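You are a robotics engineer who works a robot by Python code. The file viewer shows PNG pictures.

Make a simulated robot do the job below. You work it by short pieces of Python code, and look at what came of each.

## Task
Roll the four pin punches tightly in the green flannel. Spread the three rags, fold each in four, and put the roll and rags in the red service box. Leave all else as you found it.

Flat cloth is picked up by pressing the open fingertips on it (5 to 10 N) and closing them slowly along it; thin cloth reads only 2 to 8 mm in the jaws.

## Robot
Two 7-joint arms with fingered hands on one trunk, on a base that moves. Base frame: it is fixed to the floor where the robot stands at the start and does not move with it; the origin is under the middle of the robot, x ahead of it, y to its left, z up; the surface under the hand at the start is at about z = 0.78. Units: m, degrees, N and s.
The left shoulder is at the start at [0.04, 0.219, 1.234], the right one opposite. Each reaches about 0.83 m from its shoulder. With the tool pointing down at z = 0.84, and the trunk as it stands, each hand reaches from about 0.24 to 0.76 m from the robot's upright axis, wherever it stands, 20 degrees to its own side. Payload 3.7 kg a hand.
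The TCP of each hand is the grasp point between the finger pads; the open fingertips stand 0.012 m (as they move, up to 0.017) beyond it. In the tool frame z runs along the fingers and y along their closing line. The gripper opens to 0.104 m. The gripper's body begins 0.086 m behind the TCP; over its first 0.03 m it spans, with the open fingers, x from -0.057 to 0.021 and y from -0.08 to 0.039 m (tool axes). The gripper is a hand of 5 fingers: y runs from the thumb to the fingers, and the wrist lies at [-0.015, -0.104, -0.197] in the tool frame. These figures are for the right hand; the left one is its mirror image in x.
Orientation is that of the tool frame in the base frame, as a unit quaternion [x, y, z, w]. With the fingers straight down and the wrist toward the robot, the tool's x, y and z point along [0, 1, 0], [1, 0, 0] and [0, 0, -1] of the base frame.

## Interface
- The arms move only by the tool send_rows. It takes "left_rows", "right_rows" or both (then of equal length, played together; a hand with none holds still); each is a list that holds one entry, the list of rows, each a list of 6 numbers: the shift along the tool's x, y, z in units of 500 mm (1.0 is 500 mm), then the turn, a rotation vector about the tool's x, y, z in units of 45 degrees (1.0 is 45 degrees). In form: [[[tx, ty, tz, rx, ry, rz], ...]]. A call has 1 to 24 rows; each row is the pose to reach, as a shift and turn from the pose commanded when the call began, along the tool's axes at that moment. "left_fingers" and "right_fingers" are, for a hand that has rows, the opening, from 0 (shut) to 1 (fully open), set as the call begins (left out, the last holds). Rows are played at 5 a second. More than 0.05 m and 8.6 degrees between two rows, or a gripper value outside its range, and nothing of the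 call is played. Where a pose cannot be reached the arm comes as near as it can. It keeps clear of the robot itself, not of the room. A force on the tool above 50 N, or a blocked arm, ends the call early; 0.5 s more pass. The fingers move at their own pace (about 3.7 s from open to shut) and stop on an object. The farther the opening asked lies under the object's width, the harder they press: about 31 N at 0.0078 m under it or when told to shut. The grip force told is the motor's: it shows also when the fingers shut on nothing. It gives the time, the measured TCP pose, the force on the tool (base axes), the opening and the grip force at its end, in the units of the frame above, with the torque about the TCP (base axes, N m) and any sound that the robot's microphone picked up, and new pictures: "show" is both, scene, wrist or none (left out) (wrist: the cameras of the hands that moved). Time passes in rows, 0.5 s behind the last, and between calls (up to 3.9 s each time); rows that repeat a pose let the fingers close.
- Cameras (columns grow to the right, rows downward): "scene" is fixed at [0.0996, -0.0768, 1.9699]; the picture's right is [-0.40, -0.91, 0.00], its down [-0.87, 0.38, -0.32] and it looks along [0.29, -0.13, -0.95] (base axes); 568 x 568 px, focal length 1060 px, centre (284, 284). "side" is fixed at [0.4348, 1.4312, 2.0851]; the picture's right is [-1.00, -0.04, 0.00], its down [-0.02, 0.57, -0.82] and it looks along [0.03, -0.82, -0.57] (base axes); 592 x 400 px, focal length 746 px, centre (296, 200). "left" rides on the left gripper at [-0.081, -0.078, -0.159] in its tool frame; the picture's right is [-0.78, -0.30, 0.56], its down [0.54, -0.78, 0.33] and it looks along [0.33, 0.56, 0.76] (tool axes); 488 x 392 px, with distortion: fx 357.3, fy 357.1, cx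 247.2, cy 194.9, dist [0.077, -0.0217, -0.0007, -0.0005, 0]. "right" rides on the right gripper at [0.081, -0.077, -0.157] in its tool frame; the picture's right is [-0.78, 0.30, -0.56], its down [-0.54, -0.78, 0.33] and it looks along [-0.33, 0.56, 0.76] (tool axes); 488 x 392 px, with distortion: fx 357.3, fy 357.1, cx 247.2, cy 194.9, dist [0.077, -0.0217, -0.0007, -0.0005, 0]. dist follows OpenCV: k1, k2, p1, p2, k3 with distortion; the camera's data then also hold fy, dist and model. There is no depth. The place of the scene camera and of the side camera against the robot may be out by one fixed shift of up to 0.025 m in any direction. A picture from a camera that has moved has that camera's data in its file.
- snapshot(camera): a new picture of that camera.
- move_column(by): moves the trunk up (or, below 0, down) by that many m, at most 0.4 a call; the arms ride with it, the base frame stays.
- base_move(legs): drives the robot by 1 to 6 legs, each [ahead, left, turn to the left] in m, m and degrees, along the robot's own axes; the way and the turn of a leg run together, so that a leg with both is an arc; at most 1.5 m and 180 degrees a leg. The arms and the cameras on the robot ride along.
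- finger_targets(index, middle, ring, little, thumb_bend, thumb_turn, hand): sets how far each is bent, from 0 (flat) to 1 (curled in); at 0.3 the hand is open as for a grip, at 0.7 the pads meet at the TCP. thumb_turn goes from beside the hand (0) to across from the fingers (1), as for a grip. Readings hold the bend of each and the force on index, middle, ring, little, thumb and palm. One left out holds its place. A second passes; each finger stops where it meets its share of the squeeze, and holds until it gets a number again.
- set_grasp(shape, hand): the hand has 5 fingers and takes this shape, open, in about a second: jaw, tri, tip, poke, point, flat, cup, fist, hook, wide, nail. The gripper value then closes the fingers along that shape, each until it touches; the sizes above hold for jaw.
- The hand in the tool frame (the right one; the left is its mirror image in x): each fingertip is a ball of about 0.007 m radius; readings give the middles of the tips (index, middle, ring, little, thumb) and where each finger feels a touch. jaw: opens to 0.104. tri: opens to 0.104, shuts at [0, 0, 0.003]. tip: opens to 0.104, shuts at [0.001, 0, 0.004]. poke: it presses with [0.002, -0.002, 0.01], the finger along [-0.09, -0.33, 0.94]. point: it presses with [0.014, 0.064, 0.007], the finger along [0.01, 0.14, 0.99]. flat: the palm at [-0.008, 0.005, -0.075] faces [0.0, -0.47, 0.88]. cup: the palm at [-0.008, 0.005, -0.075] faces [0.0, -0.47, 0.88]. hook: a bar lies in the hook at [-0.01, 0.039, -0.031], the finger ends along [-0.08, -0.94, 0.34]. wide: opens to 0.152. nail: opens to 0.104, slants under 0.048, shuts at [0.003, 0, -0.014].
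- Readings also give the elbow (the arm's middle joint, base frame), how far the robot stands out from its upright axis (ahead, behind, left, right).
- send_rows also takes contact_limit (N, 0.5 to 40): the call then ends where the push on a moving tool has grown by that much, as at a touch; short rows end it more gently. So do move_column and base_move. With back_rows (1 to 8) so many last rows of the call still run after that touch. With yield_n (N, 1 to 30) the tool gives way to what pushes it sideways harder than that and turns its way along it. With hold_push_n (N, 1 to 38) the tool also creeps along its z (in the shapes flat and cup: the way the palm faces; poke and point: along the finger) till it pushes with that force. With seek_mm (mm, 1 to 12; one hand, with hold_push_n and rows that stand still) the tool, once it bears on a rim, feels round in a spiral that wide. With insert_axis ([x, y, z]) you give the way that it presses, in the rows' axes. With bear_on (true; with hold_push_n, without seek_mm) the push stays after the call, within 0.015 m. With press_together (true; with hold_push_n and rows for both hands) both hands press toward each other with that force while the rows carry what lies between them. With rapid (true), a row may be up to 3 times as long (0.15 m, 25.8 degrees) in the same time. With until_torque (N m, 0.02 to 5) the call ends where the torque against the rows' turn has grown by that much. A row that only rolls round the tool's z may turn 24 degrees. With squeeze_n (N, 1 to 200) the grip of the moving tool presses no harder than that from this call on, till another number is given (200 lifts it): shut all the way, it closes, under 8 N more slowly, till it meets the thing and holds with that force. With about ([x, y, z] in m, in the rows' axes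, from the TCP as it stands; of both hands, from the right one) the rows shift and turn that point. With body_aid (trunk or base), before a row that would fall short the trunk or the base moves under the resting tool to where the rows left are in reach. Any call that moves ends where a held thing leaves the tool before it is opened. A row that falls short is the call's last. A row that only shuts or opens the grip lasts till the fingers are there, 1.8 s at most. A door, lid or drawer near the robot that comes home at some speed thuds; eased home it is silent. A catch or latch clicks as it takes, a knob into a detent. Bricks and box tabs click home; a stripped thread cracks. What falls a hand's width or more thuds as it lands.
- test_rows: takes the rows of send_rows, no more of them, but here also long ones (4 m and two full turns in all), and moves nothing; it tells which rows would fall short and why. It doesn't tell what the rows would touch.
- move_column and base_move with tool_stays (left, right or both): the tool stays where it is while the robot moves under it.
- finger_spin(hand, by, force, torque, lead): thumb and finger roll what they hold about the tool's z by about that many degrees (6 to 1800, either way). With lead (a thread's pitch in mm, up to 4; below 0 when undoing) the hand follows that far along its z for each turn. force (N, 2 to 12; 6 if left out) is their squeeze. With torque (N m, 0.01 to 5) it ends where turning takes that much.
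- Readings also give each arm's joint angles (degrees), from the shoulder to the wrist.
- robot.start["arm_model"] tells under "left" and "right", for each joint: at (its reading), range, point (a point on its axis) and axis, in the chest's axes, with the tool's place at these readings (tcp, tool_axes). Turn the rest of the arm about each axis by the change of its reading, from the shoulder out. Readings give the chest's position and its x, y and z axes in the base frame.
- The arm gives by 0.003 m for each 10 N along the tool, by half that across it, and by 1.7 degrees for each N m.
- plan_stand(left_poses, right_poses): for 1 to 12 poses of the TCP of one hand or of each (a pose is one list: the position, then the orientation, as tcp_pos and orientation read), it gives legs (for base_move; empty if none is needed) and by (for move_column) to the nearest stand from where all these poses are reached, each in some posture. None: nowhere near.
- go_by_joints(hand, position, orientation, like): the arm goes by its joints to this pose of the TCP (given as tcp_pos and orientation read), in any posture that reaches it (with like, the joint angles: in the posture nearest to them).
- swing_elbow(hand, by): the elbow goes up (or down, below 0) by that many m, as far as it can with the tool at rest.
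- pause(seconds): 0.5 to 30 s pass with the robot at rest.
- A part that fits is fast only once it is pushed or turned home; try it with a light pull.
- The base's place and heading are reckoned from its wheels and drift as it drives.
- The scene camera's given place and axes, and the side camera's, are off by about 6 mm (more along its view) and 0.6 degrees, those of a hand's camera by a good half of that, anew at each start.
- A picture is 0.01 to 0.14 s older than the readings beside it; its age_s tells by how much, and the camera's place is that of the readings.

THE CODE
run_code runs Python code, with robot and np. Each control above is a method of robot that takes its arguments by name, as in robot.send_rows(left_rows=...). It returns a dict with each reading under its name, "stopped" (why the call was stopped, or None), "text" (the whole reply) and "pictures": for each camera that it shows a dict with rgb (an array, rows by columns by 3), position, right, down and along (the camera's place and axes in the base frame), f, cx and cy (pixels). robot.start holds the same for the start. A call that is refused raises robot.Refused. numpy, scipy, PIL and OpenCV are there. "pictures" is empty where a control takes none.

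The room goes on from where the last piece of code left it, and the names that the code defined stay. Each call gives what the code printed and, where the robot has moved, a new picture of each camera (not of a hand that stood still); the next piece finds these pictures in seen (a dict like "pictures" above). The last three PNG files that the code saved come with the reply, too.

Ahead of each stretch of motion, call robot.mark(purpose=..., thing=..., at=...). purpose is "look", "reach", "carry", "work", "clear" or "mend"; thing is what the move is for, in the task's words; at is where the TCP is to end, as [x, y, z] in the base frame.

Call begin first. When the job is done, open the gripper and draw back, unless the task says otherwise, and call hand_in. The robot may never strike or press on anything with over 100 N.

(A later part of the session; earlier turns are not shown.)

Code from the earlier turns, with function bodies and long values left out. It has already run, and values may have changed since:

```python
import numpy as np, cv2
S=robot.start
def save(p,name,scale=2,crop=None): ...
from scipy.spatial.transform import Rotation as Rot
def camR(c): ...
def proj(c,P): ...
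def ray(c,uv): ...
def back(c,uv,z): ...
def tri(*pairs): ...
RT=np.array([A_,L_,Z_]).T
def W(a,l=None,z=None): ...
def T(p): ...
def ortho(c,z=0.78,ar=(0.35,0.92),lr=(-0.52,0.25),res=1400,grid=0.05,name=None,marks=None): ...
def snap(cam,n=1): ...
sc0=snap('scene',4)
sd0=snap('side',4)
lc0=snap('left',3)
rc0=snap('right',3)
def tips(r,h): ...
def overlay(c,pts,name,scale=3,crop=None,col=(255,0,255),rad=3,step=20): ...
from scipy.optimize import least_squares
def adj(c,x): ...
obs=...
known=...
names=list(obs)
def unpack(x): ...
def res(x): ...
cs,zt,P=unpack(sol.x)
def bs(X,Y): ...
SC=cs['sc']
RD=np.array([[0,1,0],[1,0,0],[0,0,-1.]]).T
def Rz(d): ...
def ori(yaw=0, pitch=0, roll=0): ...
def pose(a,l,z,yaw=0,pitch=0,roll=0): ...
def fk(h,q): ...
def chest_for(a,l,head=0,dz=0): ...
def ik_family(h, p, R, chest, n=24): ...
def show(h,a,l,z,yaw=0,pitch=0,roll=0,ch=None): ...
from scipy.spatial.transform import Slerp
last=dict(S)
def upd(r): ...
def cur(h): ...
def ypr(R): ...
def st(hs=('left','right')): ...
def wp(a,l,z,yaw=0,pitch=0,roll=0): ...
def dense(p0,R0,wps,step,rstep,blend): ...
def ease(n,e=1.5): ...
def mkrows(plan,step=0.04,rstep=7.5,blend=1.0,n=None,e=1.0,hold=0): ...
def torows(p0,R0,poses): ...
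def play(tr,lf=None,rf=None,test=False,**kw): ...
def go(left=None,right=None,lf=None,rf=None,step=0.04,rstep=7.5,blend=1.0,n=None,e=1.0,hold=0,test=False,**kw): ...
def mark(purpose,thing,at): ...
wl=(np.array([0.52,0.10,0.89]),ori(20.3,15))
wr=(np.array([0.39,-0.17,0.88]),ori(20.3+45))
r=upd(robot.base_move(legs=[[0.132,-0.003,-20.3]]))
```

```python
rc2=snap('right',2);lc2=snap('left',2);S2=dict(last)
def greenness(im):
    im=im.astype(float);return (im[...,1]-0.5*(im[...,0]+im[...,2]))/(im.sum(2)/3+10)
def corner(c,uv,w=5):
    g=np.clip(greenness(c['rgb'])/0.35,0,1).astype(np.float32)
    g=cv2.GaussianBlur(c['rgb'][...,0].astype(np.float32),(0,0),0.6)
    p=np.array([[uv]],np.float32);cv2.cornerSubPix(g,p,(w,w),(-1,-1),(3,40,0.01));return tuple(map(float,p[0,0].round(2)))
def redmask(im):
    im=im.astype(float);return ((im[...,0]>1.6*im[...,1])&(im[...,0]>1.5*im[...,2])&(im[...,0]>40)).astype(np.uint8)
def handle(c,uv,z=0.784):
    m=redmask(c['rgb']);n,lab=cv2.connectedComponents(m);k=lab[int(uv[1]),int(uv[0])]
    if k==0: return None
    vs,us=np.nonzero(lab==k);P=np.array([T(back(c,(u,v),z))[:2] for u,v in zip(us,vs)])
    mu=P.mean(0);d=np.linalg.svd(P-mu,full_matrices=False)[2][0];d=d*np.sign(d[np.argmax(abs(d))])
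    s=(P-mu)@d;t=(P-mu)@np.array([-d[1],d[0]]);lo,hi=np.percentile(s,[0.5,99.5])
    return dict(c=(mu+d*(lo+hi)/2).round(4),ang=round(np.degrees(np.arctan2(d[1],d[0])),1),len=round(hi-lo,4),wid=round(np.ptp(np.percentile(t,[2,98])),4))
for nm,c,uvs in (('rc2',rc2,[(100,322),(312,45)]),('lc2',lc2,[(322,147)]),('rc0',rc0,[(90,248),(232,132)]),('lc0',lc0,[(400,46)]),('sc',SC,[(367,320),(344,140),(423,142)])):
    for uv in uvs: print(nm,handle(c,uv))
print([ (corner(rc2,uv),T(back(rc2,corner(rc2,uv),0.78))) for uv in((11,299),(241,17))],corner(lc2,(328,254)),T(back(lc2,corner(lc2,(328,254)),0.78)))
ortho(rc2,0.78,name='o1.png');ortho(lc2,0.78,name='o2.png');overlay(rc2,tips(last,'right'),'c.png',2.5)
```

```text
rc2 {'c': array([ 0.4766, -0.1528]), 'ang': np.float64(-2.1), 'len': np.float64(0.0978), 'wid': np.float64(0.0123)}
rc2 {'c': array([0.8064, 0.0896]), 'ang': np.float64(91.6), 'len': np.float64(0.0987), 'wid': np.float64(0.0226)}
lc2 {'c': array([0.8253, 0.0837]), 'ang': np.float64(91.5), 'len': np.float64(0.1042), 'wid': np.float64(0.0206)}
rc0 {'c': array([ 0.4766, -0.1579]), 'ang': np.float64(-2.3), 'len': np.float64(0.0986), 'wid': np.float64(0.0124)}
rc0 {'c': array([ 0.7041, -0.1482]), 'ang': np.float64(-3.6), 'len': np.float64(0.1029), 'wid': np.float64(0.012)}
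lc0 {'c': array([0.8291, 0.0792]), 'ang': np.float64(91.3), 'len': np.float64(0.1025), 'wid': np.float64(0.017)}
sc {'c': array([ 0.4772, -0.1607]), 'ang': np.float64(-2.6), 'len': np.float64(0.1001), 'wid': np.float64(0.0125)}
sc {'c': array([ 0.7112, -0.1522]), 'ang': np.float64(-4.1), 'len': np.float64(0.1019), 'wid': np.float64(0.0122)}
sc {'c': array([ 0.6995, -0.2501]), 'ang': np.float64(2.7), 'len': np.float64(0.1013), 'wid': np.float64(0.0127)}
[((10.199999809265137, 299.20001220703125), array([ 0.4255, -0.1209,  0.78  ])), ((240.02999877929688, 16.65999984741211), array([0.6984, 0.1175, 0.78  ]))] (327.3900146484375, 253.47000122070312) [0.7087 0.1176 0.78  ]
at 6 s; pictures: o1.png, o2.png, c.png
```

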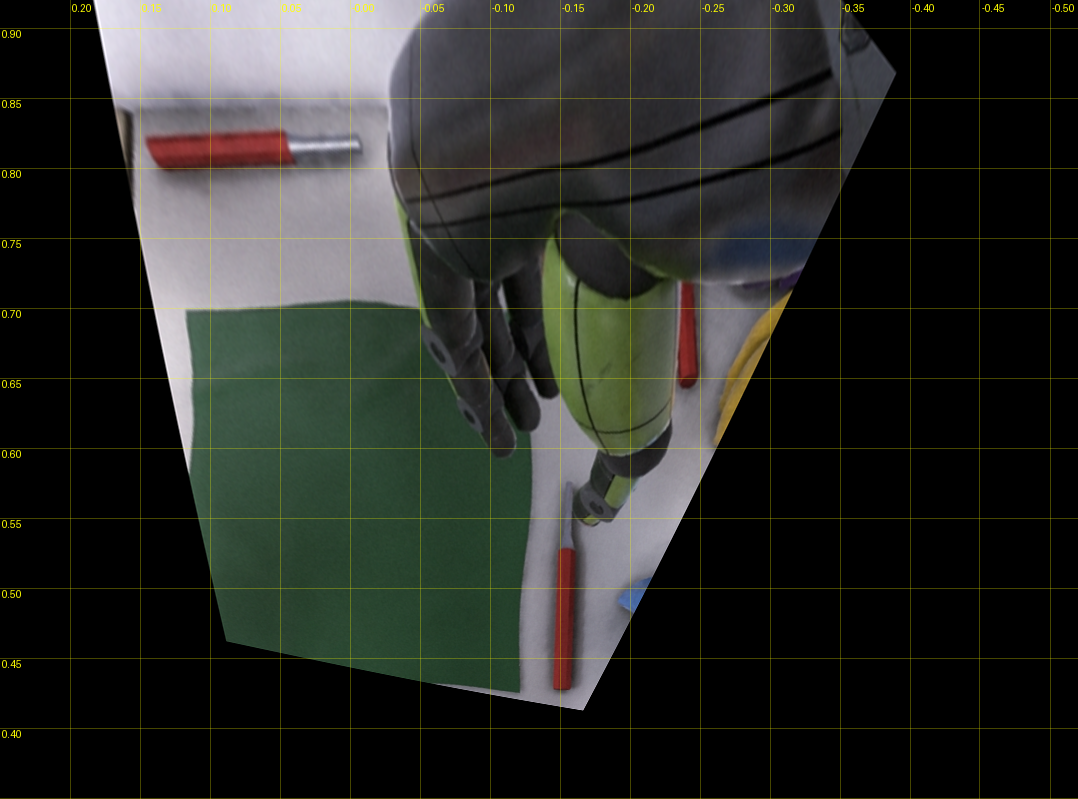

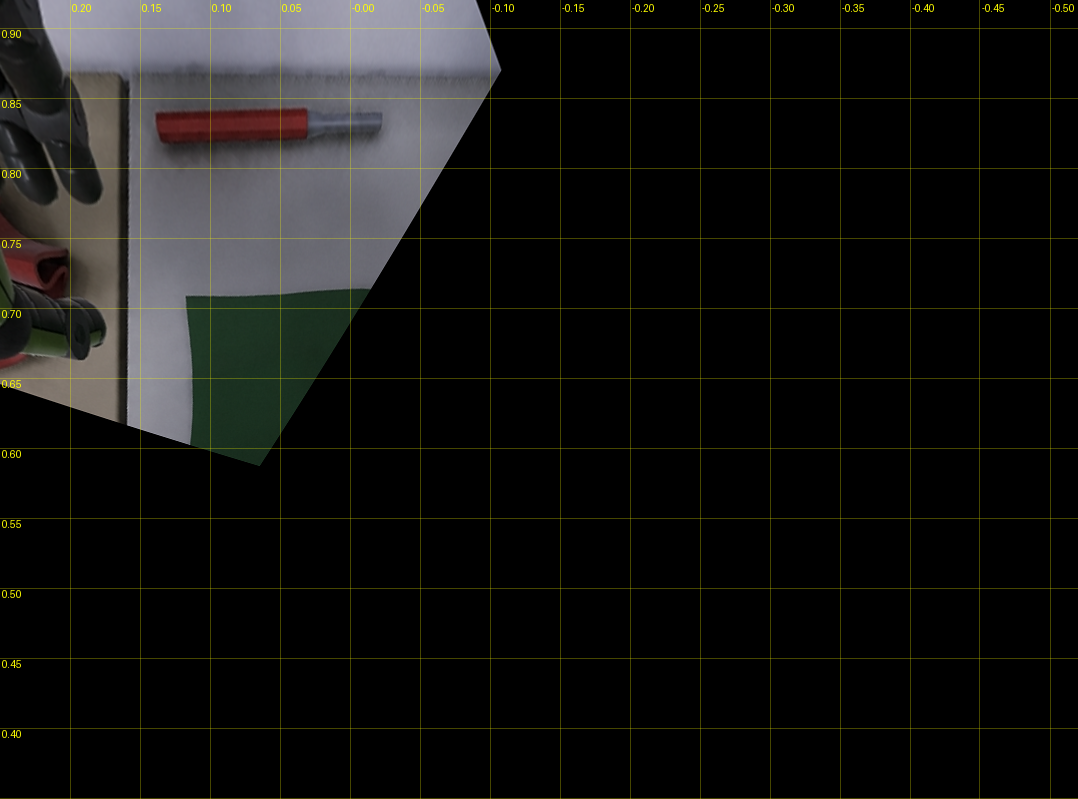

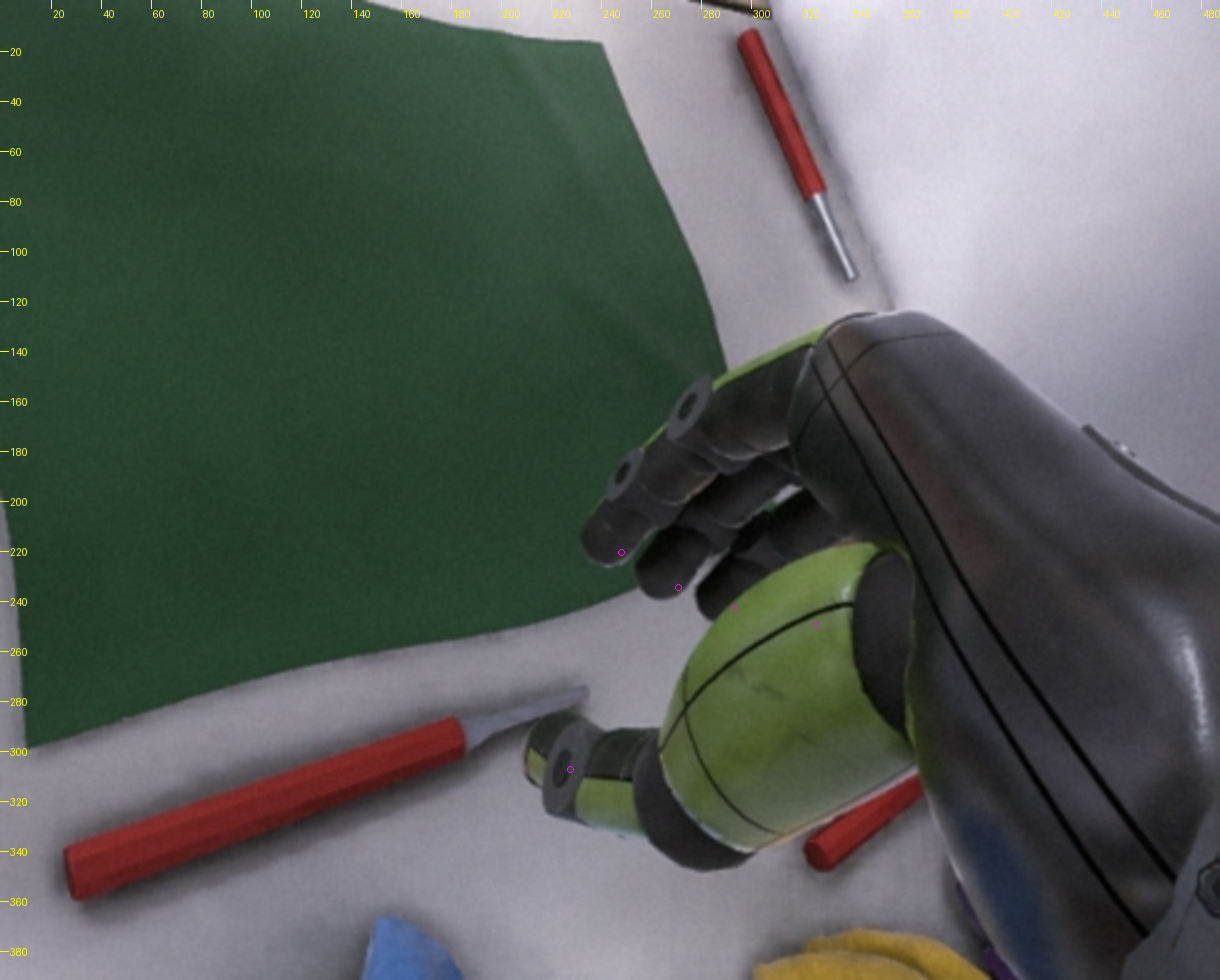

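```python
def madj(c,x):
    # mount error in the camera's own frame
    c=dict(c);Rm=camR(c).T;c['position']=np.asarray(c['position'])+Rm@x[:3]
    Rn=Rm@Rot.from_rotvec(x[3:6]).as_matrix();c['right'],c['down'],c['along']=Rn.T
    return c
def odo(c,o):
    c=dict(c);R=Rz(np.degrees(o[2]));c['position']=R@np.asarray(c['position'])+np.r_[o[:2],0]
    for k in('right','down','along'): c[k]=R@np.asarray(c[k])
    return c
views=dict(sc=sc0,sd=sd0,lc=lc0,rc=rc0,rc2=rc2,lc2=lc2)
obs['FL'][1].update(rc2=(240.0,16.7),lc2=(327.6,253.5));obs['NR'][1].update(rc2=(10.2,299.2))
obs['P4b'][1].update(rc2=(298.5,13),lc2=(280.5,176));obs['P4h'][1].update(rc2=(325,76),lc2=(365,117));obs['P4t'][1].update(rc2=(339.5,110),lc2=(415.5,80))
obs['P1b'][1].update(rc2=(28.5,348));obs['P1t'][1].update(rc2=(234,276));obs['P3b'][1].update(rc2=(328,339.5))
obs['TBL'][1].update(lc2=(261,164))
ftip=[('rc2',tips(S2,'right')[0],(243,214)),('rc2',tips(S2,'right')[1],(266,226)),('rc2',tips(S2,'right')[2],(290,235)),
      ('lc2',tips(S2,'left')[0],(244,224)),('lc2',tips(S2,'left')[1],(221,239)),('lc2',tips(S2,'left')[2],(194,250)),
      ('lc',tips(S,'left')[0],(226,177)),('lc',tips(S,'left')[1],(206,191)),('lc',tips(S,'left')[2],(182,202))]
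hv=['lc','rc','rc2','lc2']
def unpack2(x):
    sh=np.r_[x[12:15],0,0,0];M=dict(l=x[15:21],r=x[21:27]);o=x[27:30];cs={};raw={}
    cs['sc']=adj(sc0,x[0:6]+sh);cs['sd']=adj(sd0,x[6:12]+sh)
    for i,k in enumerate(hv):
        raw[k]=madj(views[k],M[k[0]]);cs[k]=adj(raw[k],x[30+6*i:36+6*i])
    pre=dict(cs)
    for k in('sc','sd','lc','rc'): cs[k]=odo(cs[k],o)
    return cs,pre,raw,x[54],x[55:].reshape(-1,3)
def res2(x):
    cs,pre,raw,zt,P=unpack2(x)
    sig=np.r_[[.006]*3,[.008]*3,[.006]*3,[.008]*3,[.013]*3,[.003]*3,[.006]*3,[.003]*3,[.006]*3,.004,.004,.008,([.002]*3+[.004]*3)*4]
    r=list(x[:54]/sig)+[(zt-0.78)/0.01]
    for n,p in zip(names,P):
        h,o=obs[n]
        if h is not None: r.append((p[2]-zt-h)/0.001)
        for k,uv in o.items(): r+=list((proj(cs[k],p)[0]-uv)/(0.8 if n[0]=='F' else 1.2))
    for k,p,uv in known: r+=list((proj(pre[k],p)[0]-uv)/(2 if k=='sd' else 4))
    for k,p,uv in ftip: r+=list((proj(raw[k],p)[0]-uv)/4)
    return np.array(r)
sol2=least_squares(res2,np.r_[np.zeros(54),0.778,P.ravel()],x_scale=0.01);cs2,_,_,zt,P2=unpack2(sol2.x);x=sol2.x
print(sol2.cost,zt,'\nmountL',x[15:21],'\nmountR',x[21:27],'\nodo',x[27:30],'\n',x[30:54].reshape(4,6))
for n,p in zip(names,P2): print(n,T(p))
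MOUNT=dict(left=x[15:21].copy(),right=x[21:27].copy());SC=cs2['sc'];SD=cs2['sd']
def cam(name,n=2,p=None):
    p=p or snap(name,n)
    if name in MOUNT: return madj(p,MOUNT[name])
    c=dict(SC if name=='scene' else SD);c['rgb']=p['rgb'];return c
for nm,c,uvs in (('rc2',cam('right',p=rc2),[(100,322),(312,45)]),('lc2',cam('left',p=lc2),[(322,147)]),('sc',SC,[(367,320),(344,140),(423,142)])):
    for uv in uvs: print(nm,handle(c,uv,zt+0.006))
```

```text
22.47208260315877 0.7794480149306117 
mountL [ 0.0041 -0.0011  0.0055 -0.0054 -0.0032  0.0009] 
mountR [ 0.0015  0.0031 -0.006  -0.0015  0.0065  0.0084] 
odo [-0.0006  0.0017  0.002 ] 
 [[-0.0002  0.0007 -0.0011  0.0017  0.0016  0.0008]
 [-0.      0.0003  0.0016 -0.0007 -0.0023 -0.0007]
 [-0.0008 -0.0014  0.0012  0.0002 -0.0009 -0.0033]
 [ 0.001   0.001  -0.0006  0.0016 -0.0007  0.0029]]
FL [0.7072 0.1168 0.7811]
FR [ 0.7034 -0.1321  0.7813]
NR [ 0.424  -0.1257  0.7814]
NL [0.4267 0.1247 0.7815]
P4b [0.8169 0.1339 0.7856]
P4h [0.8186 0.0349 0.786 ]
P4t [ 0.821  -0.0149  0.7856]
P2b [ 0.6588 -0.1468  0.7855]
P2t [ 0.8066 -0.1574  0.7854]
P1t [ 0.5737 -0.1634  0.7854]
P1b [ 0.4265 -0.1559  0.7854]
P3b [ 0.648  -0.2492  0.7855]
TBL [0.8625 0.1564 0.7791]
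TFL [0.4056 0.1587 0.7792]
SHL [0.598  0.1576 1.1669]
rc2 {'c': array([ 0.4754, -0.1571]), 'ang': np.float64(-2.6), 'len': np.float64(0.0991), 'wid': np.float64(0.0125)}
rc2 {'c': array([0.8149, 0.0871]), 'ang': np.float64(90.7), 'len': np.float64(0.1011), 'wid': np.float64(0.0232)}
lc2 {'c': array([0.8198, 0.0826]), 'ang': np.float64(91.5), 'len': np.float64(0.1011), 'wid': np.float64(0.0199)}
sc {'c': array([ 0.4746, -0.1588]), 'ang': np.float64(-2.7), 'len': np.float64(0.1001), 'wid': np.float64(0.0125)}
sc {'c': array([ 0.7086, -0.1504]), 'ang': np.float64(-4.1), 'len': np.float64(0.1019), 'wid': np.float64(0.0122)}
sc {'c': array([ 0.6968, -0.2482]), 'ang': np.float64(2.6), 'len': np.float64(0.1013), 'wid': np.float64(0.0127)}
at 6 s; pictures: none, as the robot has not moved
```

```python
c=cam('left',p=lc2);p,R=cur('left')
def totool(c,uv,x,h):
    p,R=cur(h);o,d=ray(c,uv);o=R.T@(o-p);d=R.T@d;return o+d*(x-o[0])/d[0]
for nm,uv in dict(PIP=(207,168),DIP=(233,197),MCP=(150,155),tip=(244,224),thumbIP=(262,318)).items():
    print(nm,[totool(c,uv,x,'left') for x in(-0.007,-0.015,-0.02)])
overlay(c,tips(last,'left'),'c.png',4,crop=(60,100,320,392))
s=cam('side',4)
pp=[p+R@np.array([0,y,z]) for y,z in[(0.04,-0.07),(0.05,-0.04),(0.04,-0.02),(0.03,0.004),(0,0)]]
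overlay(s,pp,'b.png',9,crop=(160,170,290,270),step=10)
```

```text
PIP [array([-0.007 ,  0.0521, -0.0187]), array([-0.015 ,  0.0388, -0.0326]), array([-0.02  ,  0.0304, -0.0413])]
DIP [array([-0.007 ,  0.0392, -0.0002]), array([-0.015 ,  0.0273, -0.0161]), array([-0.02  ,  0.0198, -0.026 ])]
MCP [array([-0.007 ,  0.0368, -0.0624]), array([-0.015 ,  0.025 , -0.0718]), array([-0.02  ,  0.0177, -0.0777])]
tip [array([-0.007 ,  0.0211,  0.0017]), array([-0.015 ,  0.011 , -0.0144]), array([-0.02  ,  0.0047, -0.0245])]
thumbIP [array([-0.007 , -0.0327, -0.012 ]), array([-0.015 , -0.0372, -0.0266]), array([-0.02  , -0.0399, -0.0358])]
at 6 s; pictures: c.png, b.png
```

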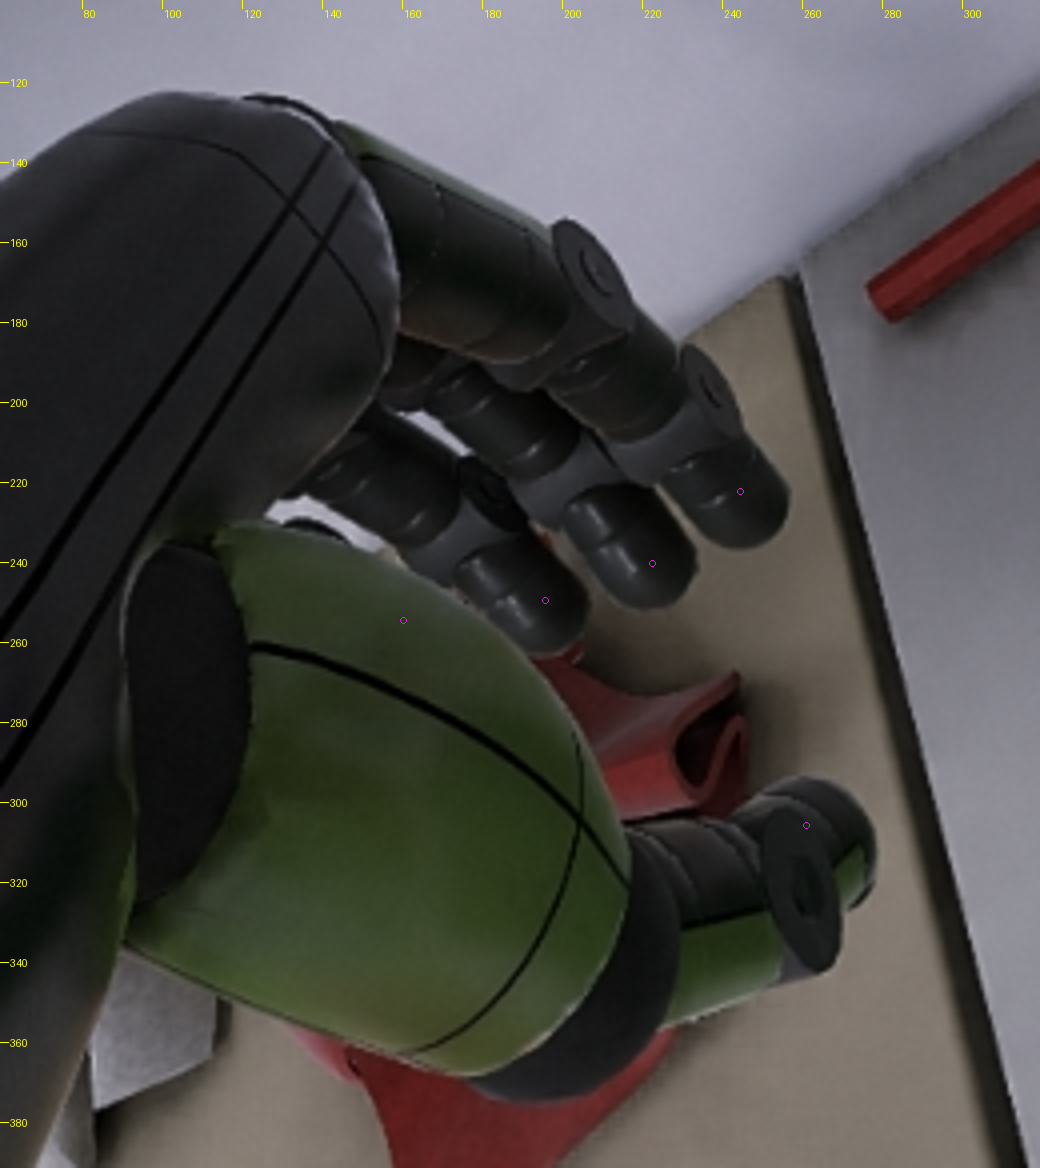

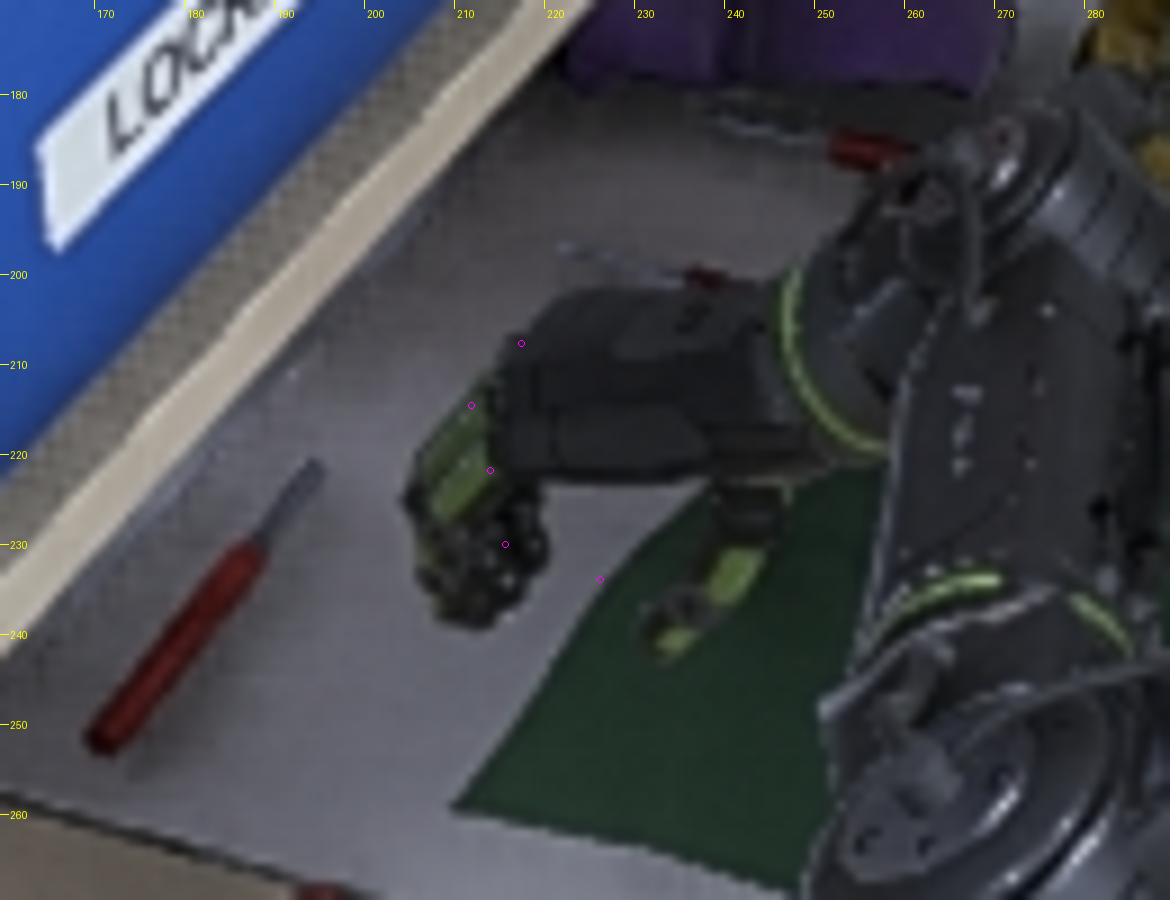

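```python
mark('reach','pin punches',[0.481,-0.158,0.812])
r=upd(robot.move_column(by=-0.05));st()
go(left=wp(0.808,0.072,0.822,1.5,20),right=wp(0.481,-0.158,0.815,87.4),test=True)
r=go(left=wp(0.808,0.072,0.822,1.5,20),right=wp(0.481,-0.158,0.815,87.4),lf=0.24,rf=0.28);st()
```

```text
left tcp [0.6474 0.1252 0.8425] ypr [ 0.5 14.9  0. ] F [ 0.3  0.  -0.5] w 0.0315 gf 0.1 ff [0.0, 0.0, 0.1, 0.1, 0.1, 0.0] elbow [0.381 0.41  1.023] q [52.3, 35.5, -78.7, 109.4, 7.0, -74.7, 78.9]
right tcp [ 0.5187 -0.1461  0.8324] ypr [45.4 -0.2 -0.1] F [ 0.  -0.1 -0.1] w 0.0364 gf 0.0 ff [0.0, 0.0, 0.1, 0.1, 0.1, 0.0] elbow [ 0.208 -0.289  0.883] q [3.5, 16.8, -3.6, 123.3, 38.2, -91.1, -24.9]
   t 7.0 stopped None
['every row is in reach', 'left fingertips at the last pose, as now bent (base frame): [[0.802, -0.227, 0.825], [0.807, -0.21, 0.825], [0.811, -0.195, 0.829], [0.815, -0.18, 0.841], [0.762, -0.207, 0.811]]', 'right fingertips at the last pose, as now bent (base frame): [[0.4, -0.29, 0.81], [0.416, -0.296, 0.811], [0.431, -0.302, 0.814], [0.445, -0.306, 0.826], [0.386, -0.339, 0.811]]']
left tcp [0.8075 0.0707 0.8211] ypr [ 1.5 19.9 -0.1] F [ 0.3  0.1 -0.3] w 0.0237 gf 0.1 ff [0.0, 0.1, 0.0, 0.0, 0.0, 0.1] elbow [0.438 0.289 1.026] q [58.8, 12.0, -76.7, 62.8, 5.5, -52.4, 74.2]
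right tcp [ 0.481  -0.1589  0.814 ] ypr [87.2  0.  -0.2] F [0.  0.  0.2] w 0.0299 gf 0.1 ff [0.0, 0.0, 0.1, 0.0, 0.0, 0.0] elbow [ 0.226 -0.34   0.906] q [7.2, 27.0, -7.0, 113.6, 65.0, -97.7, -59.0]
   t 9.4 stopped None
at 9 s; pictures: scene, right, left, side
```

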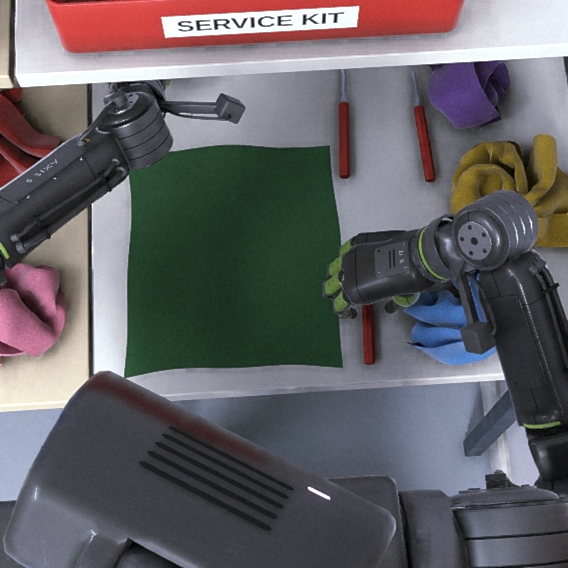

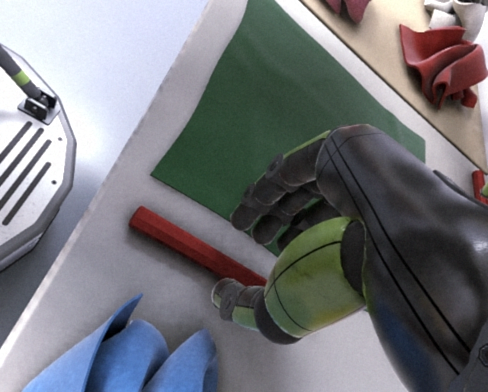

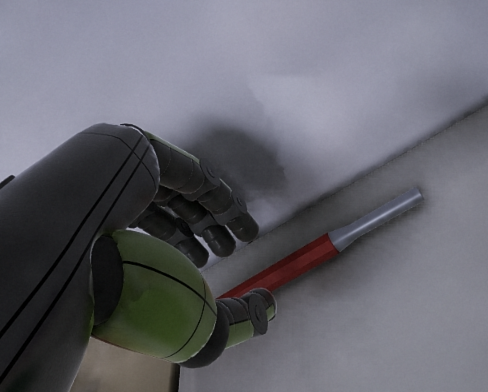

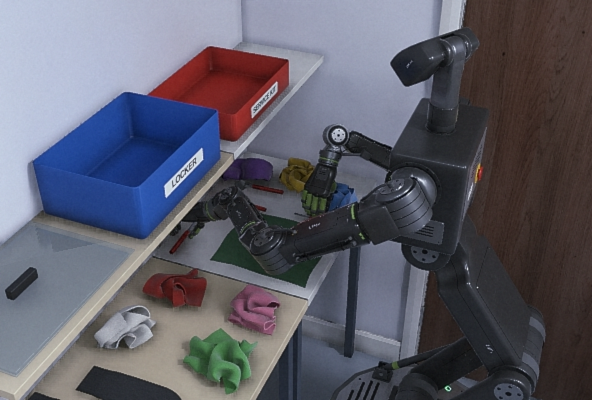

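```python
cl=cam('left');cr=cam('right')
print(handle(cl,(300,263),0.785),handle(cr,(180,240),0.785))
print('wall',[T(back(cl,uv,0.779)) for uv in((300,210),(400,152),(480,103))])
print('P4 handle end',T(back(cl,(334,243),0.785)),'tip',T(back(cl,(420,194),0.785)),'P1 butt',T(back(cr,(136,218),0.785)))
mark('reach','pin punch',[0.481,-0.158,0.79])
r=go(right=wp(0.481,-0.158,0.783,87.4),step=0.004,e=0,contact_limit=3);st('right');print(T(tips(last,'right').T).T)
```

```text
{'c': array([0.824 , 0.0751]), 'ang': np.float64(86.8), 'len': np.float64(0.0835), 'wid': np.float64(0.0178)} {'c': array([ 0.472 , -0.1554]), 'ang': np.float64(-1.4), 'len': np.float64(0.0932), 'wid': np.float64(0.0131)}
wall [array([0.8687, 0.0499, 0.779 ]), array([ 0.8671, -0.0228,  0.779 ]), array([ 0.8682, -0.0697,  0.779 ])]
P4 handle end [0.8228 0.0328 0.785 ] tip [ 0.8247 -0.0184  0.785 ] P1 butt [ 0.4272 -0.155   0.785 ]
right tcp [ 0.4803 -0.1576  0.7893] ypr [87.7  0.2  0.4] F [0.2 0.2 1.4] w 0.0307 gf 0.0 ff [0.8, 0.1, 0.0, 0.0, 0.3, 0.1] elbow [ 0.22  -0.338  0.904] q [5.9, 26.7, -8.3, 110.3, 63.9, -94.9, -62.3]
   t 11.6 stopped stopped in row 8 (right hand): the force on the tool changed by as much as was asked; the commanded pose now lies on the row's line, as far along as the tool got
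[[ 0.475  -0.1352  0.785 ]
 [ 0.4919 -0.136   0.7854]
 [ 0.5088 -0.1366  0.7896]
 [ 0.5245 -0.1355  0.8015]
 [ 0.4791 -0.1798  0.7866]]
at 12 s; pictures: scene, right, side
```

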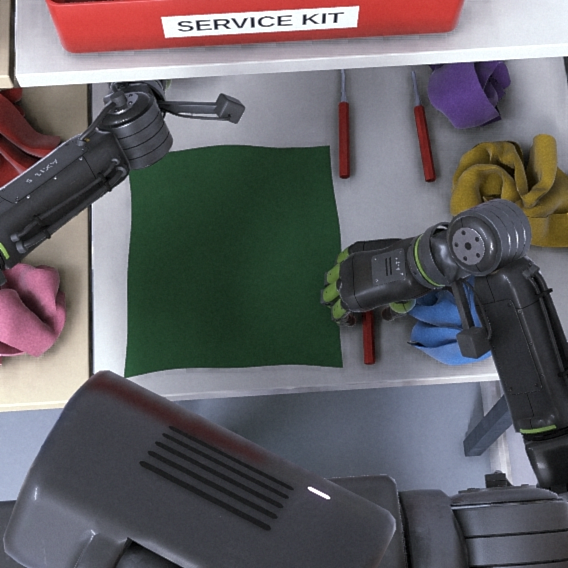

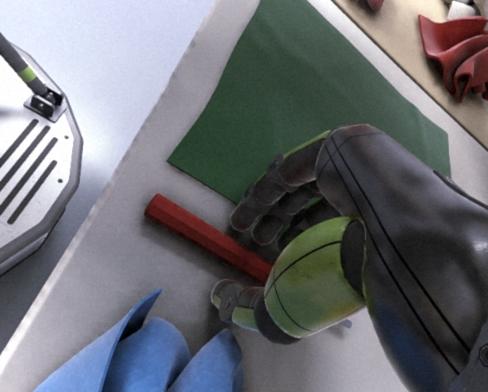

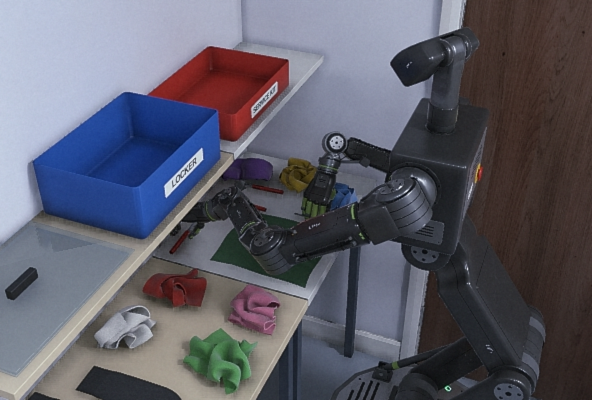

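```python
def still(h,n,f=None,**kw):
    hs=[h] if isinstance(h,str) else h;args={}
    for x in hs:
        args[x+'_rows']=[[[0.]*6]*n]
        if f is not None: args[x+'_fingers']=float(f)
    return upd(robot.send_rows(**args,**kw))
r=still('right',5,0.0,squeeze_n=12);st('right')
mark('reach','pin punch',[0.8195,0.07,0.792])
r=go(left=[wp(0.8185,0.071,0.811,1.5,13),wp(0.8195,0.071,0.787,1.5,12)],step=0.004,rstep=2.5,e=0,contact_limit=3);st('left');print(T(tips(last,'left').T).T)
```

```text
right tcp [ 0.4801 -0.1581  0.7895] ypr [87.7  0.2  0.4] F [-0.4 -0.5  1.5] w 0.0078 gf 12.2 ff [8.0, 3.5, 1.0, 0.1, 11.4, 0.0] elbow [ 0.219 -0.338  0.904] q [5.9, 26.7, -8.3, 110.3, 63.9, -94.9, -62.3]
   t 14.0 stopped None
left tcp [0.8191 0.0702 0.7998] ypr [ 1.4 12.6  0. ] F [ 0.3 -0.1  0.8] w 0.0239 gf 0.0 ff [0.1, 0.0, 0.0, 0.1, 0.8, 0.0] elbow [0.447 0.259 1.035] q [60.9, 6.6, -75.5, 49.5, 16.6, -48.0, 64.5]
   t 16.3 stopped stopped in row 9 (left hand): the force on the tool changed by as much as was asked; the commanded pose now lies on the row's line, as far along as the tool got
[[0.8392 0.0653 0.7998]
 [0.8393 0.0822 0.8004]
 [0.8376 0.0976 0.8038]
 [0.837  0.1139 0.8164]
 [0.7998 0.0696 0.7925]]
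at 16 s; pictures: scene, right, left, side
```

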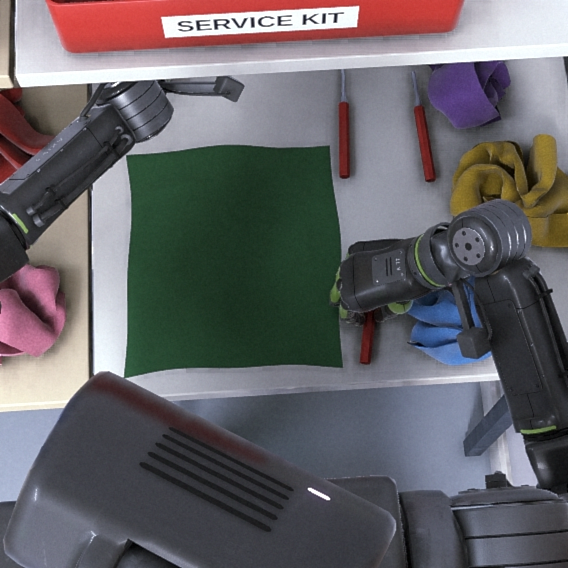

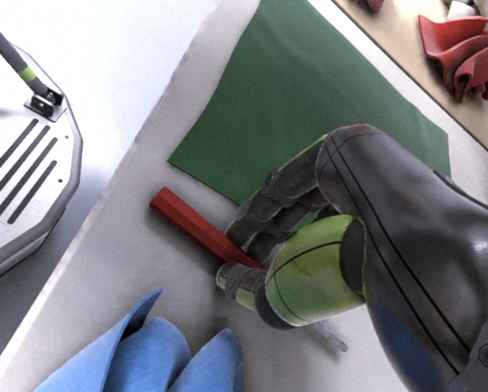

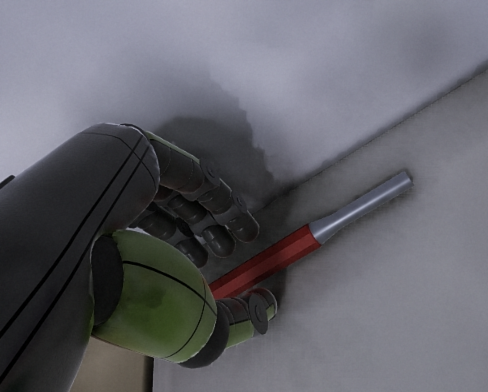

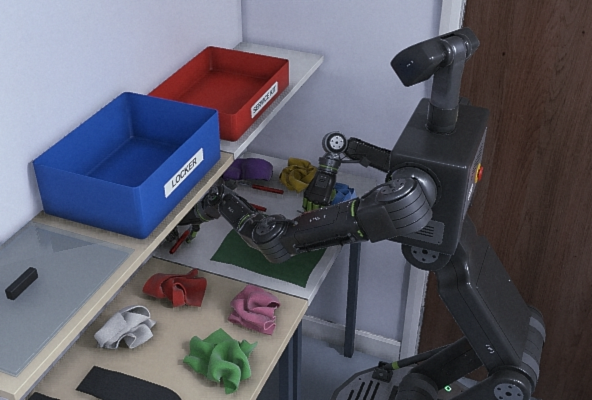

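```python
print(r['text'])
cl2=cam('left',3)
overlay(cl2,np.vstack([tips(last,'left')]),'c.png',4,crop=(170,130,450,380))
overlay(cl,None,'b.png',4,crop=(170,130,450,380))
cl0=cam('left',p=lc2)
print('tip',[ (T(p),e) for p,e in [tri((cl0,(415.5,80)),(cl,(420,194)),(cl2,(409,178))),tri((cl,(420,194)),(cl2,(409,178)))]])
print('hend',[ (T(p),e) for p,e in [tri((cl0,(365,117)),(cl,(334,243)),(cl2,(315,235)))]])
for z in(0.785,0.79,0.792): print(z,T(back(cl2,(315,235),z)),T(back(cl,(334,243),z)),T(back(cl0,(365,117),z)))
```

```text
clock: 16.3
left_tcp_pos: [0.7926, -0.2183, 0.7998]
left_orientation: [0.809, 0.578, 0.064, 0.089]
left_force: [0.2, -0.2, 0.8]
left_torque: [0.02, 0.06, -0.02]
left_grip_width: 0.0239
left_grasp_force: 0.0
left_shape: jaw
left_bend: [0.6, 0.6, 0.6, 0.6, 0.61, 1.0]
left_finger forces: [0.1, 0.0, 0.0, 0.1, 0.8, 0.0]
left_fingertips: [[-0.0054, 0.0195, 0.0044], [0.0115, 0.0201, 0.0039], [0.0269, 0.0196, 0.0003], [0.0432, 0.0221, -0.012], [-0.0002, -0.0204, 0.0029]]
left_touch: [-, -, -, -, [-0.0028, -0.0237, 0.0114]]
left_joint angles: [60.9, 6.6, -75.5, 49.5, 16.6, -48.0, 64.5]
left_elbow: [0.5088, 0.0879, 1.035]
right_tcp_pos: [0.3954, -0.3146, 0.7895]
right_orientation: [0.196, 0.981, 0.002, -0.003]
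right_force: [-0.4, 0.1, 1.5]
right_torque: [0.01, 0.0, 0.0]
right_grip_width: 0.0073
right_grasp_force: 12.0
right_shape: jaw
right_bend: [0.68, 0.69, 0.71, 0.71, 0.65, 1.0]
right_finger forces: [6.9, 3.6, 1.2, 0.1, 10.7, 0.1]
right_fingertips: [[0.0054, 0.0106, 0.0031], [-0.0108, 0.0077, 0.0048], [-0.0264, 0.0051, -0.0001], [-0.0429, 0.0077, -0.0121], [0.0006, -0.0129, 0.0031]]
right_touch: [[0.0073, 0.0064, 0.0045], [-0.0092, 0.0029, 0.0024], [-0.0274, 0.0012, 0.0025], -, [-0.0005, -0.0078, 0.0032]]
right_joint angles: [5.9, 26.7, -8.3, 110.3, 63.9, -94.9, -62.3]
right_elbow: [0.0879, -0.393, 0.9041]
left joints allow a turn about the tool's z of: [30.0, -40.0]
trunk travel left (down, up): [-0.422, 0.05]
robot x, y, heading: [0.1266, -0.0238, -20.0]
stands out: [0.74, 0.33, 0.31, 0.43]
chest position: [0.1288, -0.0269, 1.1844]
chest axes: [[0.9399, -0.3413, -0.0019], [0.3413, 0.9399, 0.0009], [0.0015, -0.0015, 1.0]]
stopped in row 9 (left hand): the force on the tool changed by as much as was asked; the commanded pose now lies on the row's line, as far along as the tool got
tip [(array([ 0.829 , -0.0189,  0.7804]), [0.0009234130386167541, 0.0005135111499416711, 0.0006418637997131584]), (array([ 0.8346, -0.0187,  0.774 ]), [0.0001079750741591778, 0.00010797507415921007])]
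hend [(array([0.8247, 0.0333, 0.7824]), [0.001581880146220674, 0.0004339277760631462, 0.0011491438354029292])]
0.785 [0.8238 0.0334 0.785 ] [0.8228 0.0328 0.785 ] [0.8195 0.0325 0.785 ]
0.79 [0.8201 0.0317 0.79  ] [0.8184 0.0313 0.79  ] [0.8135 0.0327 0.79  ]
0.792 [0.8186 0.031  0.792 ] [0.8167 0.0306 0.792 ] [0.811  0.0327 0.792 ]
at 16 s; pictures: c.png, b.png
```

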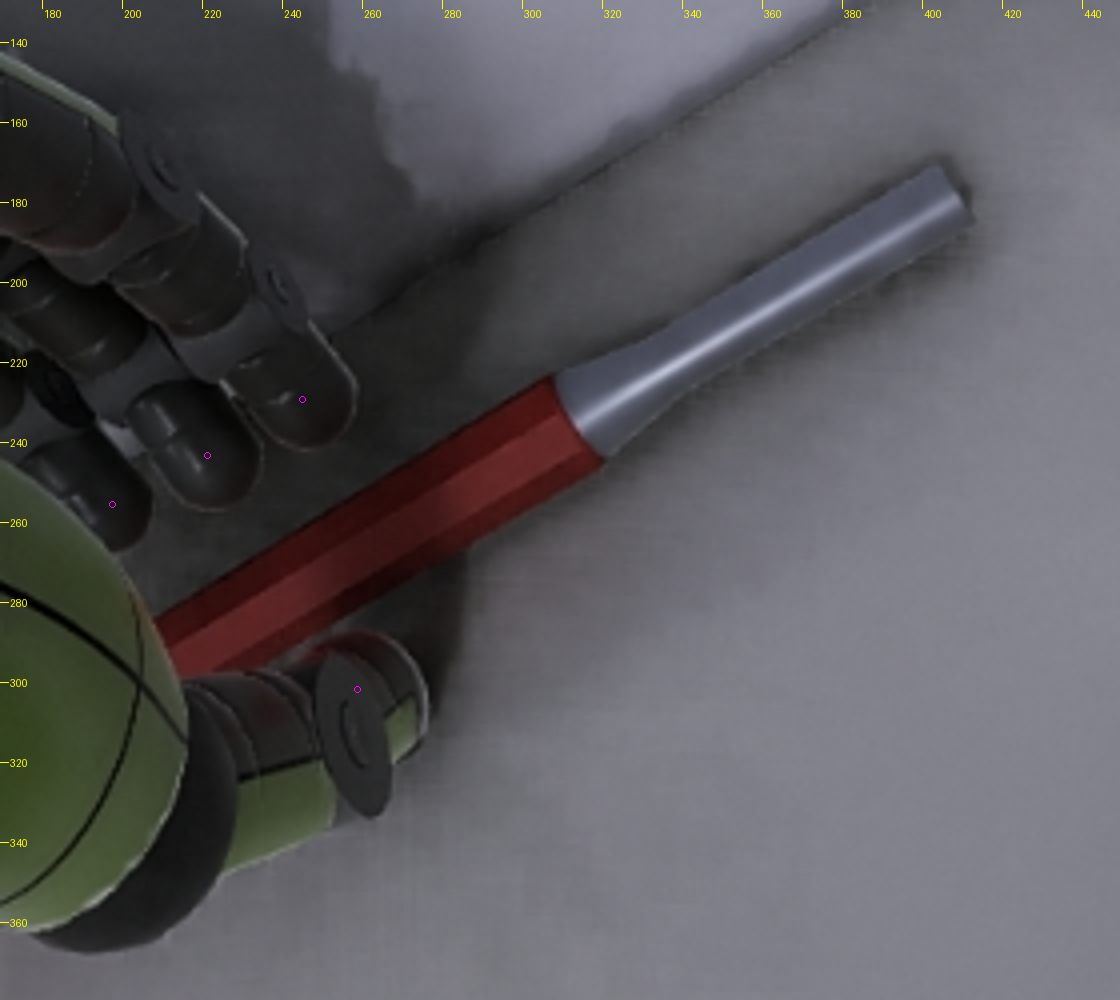

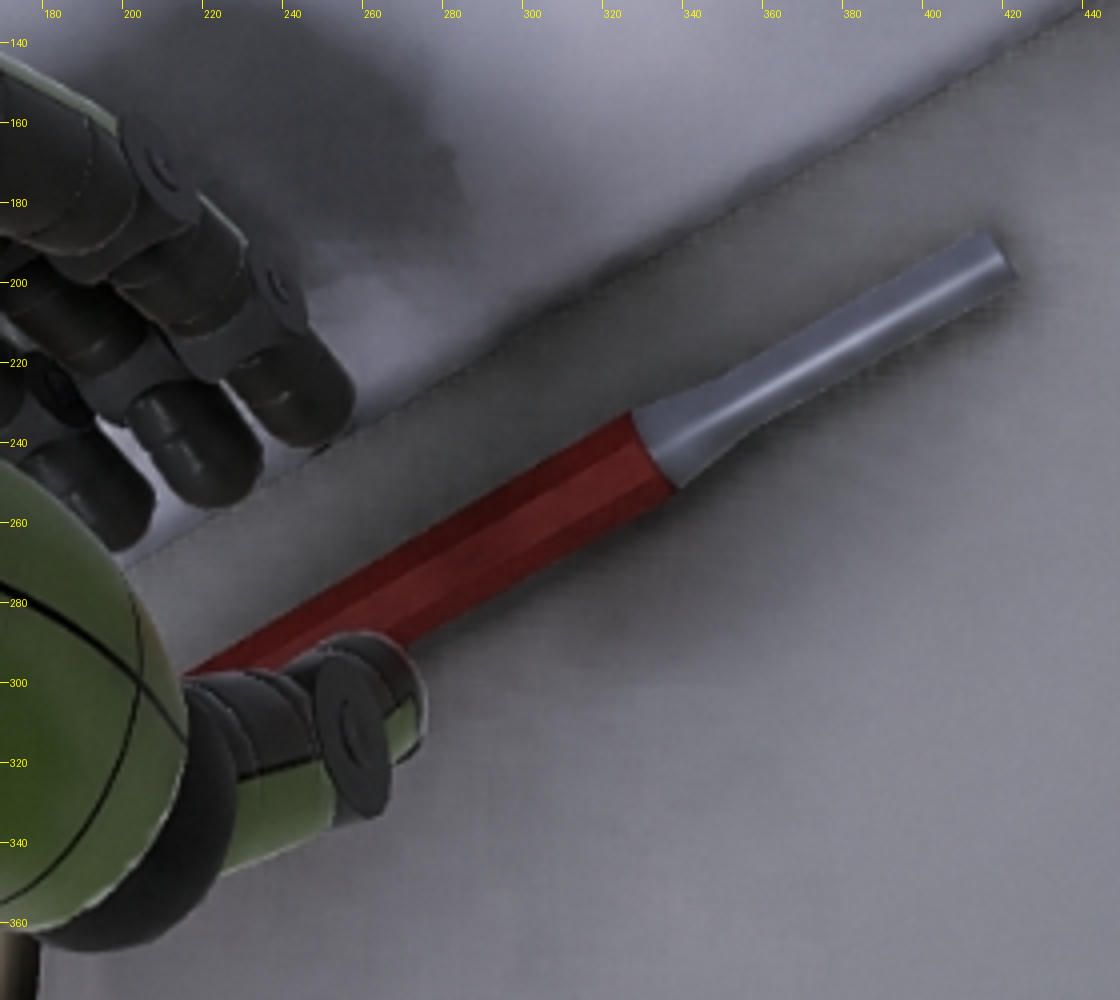

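```python
r=go(left=wp(0.806,0.071,0.7962,1.5,2),lf=0.17,n=4,e=0);st('left')
r=still('left',4,0.0,squeeze_n=12);st('left')
mark('carry','pin punch',[0.534,0.02,0.80])
r=go(left=[wp(0.80,0.071,0.815,1.5,2)+(0.012,),wp(0.56,0.022,0.83,0,0),wp(0.536,0.016,0.808,0,0)+(0.015,)],right=[wp(0.481,-0.158,0.81,87.4)+(0.01,),wp(0.485,-0.19,0.86,60)]);st()
```

```text
left tcp [0.8058 0.0718 0.7954] ypr [ 1.7  1.6 -0.2] F [ 0.1 -0.1  0.2] w 0.0172 gf 0.0 ff [0.0, 0.0, 0.0, 0.0, 0.0, 0.0] elbow [0.453 0.244 1.048] q [63.4, 4.0, -72.4, 43.3, 31.4, -52.5, 51.0]
   t 17.7 stopped stopped in row 4 (left hand): the held thing left the tool; the commanded pose is now the measured one
left tcp [0.8058 0.0719 0.7974] ypr [ 1.5  1.7 -0.1] F [-0.1  0.3  3.5] w 0.0073 gf 12.5 ff [6.9, 2.2, 0.6, 0.0, 9.5, 0.0] elbow [0.454 0.245 1.049] q [63.5, 4.0, -72.4, 43.4, 31.4, -52.6, 51.0]
   t 19.4 stopped None
left tcp [0.7522 0.0615 0.8154] ypr [ 1.5  1.6 -0.1] F [ 0.2 -0.2  0.2] w 0.0 gf 3.6 ff [0.0, 0.1, 0.0, 0.0, 0.1, 0.1] elbow [0.442 0.29  1.034] q [60.2, 12.3, -72.7, 67.3, 26.4, -65.4, 60.5]
right tcp [ 0.4809 -0.1589  0.8064] ypr [86.4  0.2  0. ] F [ 0.   0.2 -1.2] w 0.007 gf 11.6 ff [5.5, 3.8, 1.1, 0.0, 10.3, 0.0] elbow [ 0.222 -0.34   0.906] q [6.5, 27.2, -7.4, 112.8, 64.7, -96.1, -59.2]
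   t 20.6 stopped stopped in row 4 (left hand): the held thing left the tool; the commanded pose is now the measured one
at 21 s; pictures: scene, right, left, side
```

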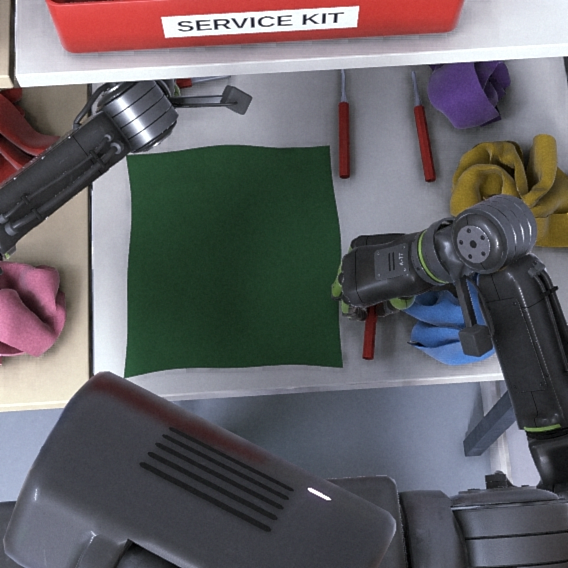

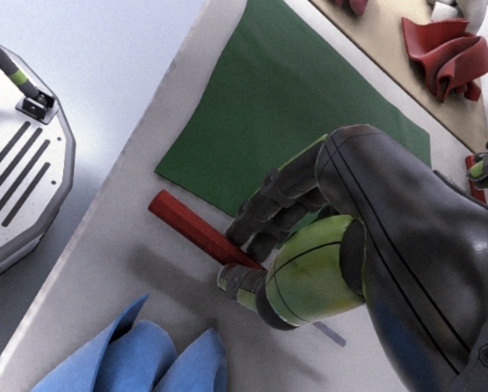

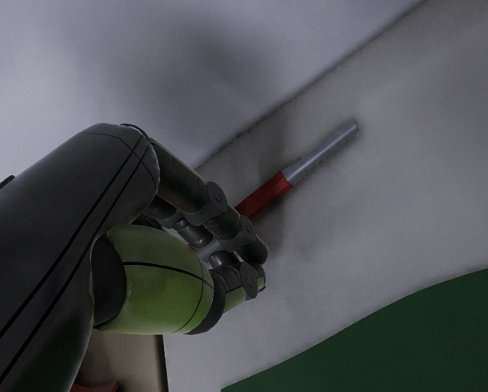

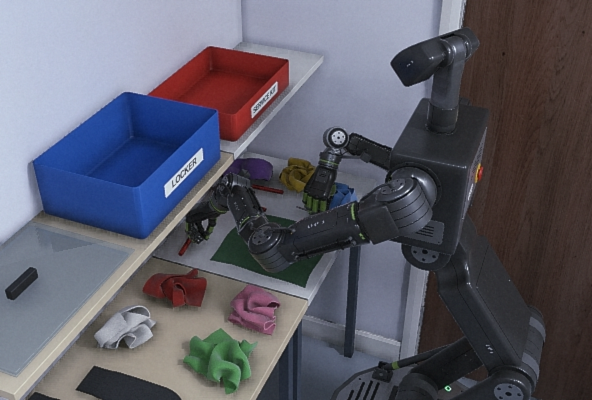

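```python
cl=cam('left');
he=T(back(cl,(286,180),0.788));tp=T(back(cl,(355,125),0.788));print(he,tp,handle(cl,(262,197),0.788))
d=(he-tp)/np.linalg.norm(he-tp);g=he+d*0.040;yaw=np.degrees(np.arctan2(-d[0],d[1]));print(g,yaw)
cr=cam('right');p,R=cur('right')
print('P1 in hand, butt',totool(cr,(157,198),0.053,'right'))
mark('mend','pin punch',[g[0],g[1],0.793])
r=go(left=wp(g[0]-0.001,g[1],0.811,yaw,0),lf=0.26,n=5,hold=1);st('left')
```

```text
[0.8023 0.0314 0.788 ] [ 0.8088 -0.0197  0.788 ] {'c': array([0.8015, 0.0477]), 'ang': np.float64(91.5), 'len': np.float64(0.0351), 'wid': np.float64(0.0142)}
[0.7973 0.0711 0.788 ] 7.193725755506283
P1 in hand, butt [0.053  0.0062 0.0058]
left tcp [0.7959 0.0715 0.8115] ypr [ 7.2 -0.   0.2] F [ 0.3 -0.1  0.1] w 0.0268 gf 0.1 ff [0.0, 0.0, 0.0, 0.0, 0.0, 0.0] elbow [0.454 0.247 1.05 ] q [63.6, 4.3, -70.4, 47.7, 28.7, -60.9, 56.6]
   t 22.2 stopped None
at 22 s; pictures: scene, left, side
```

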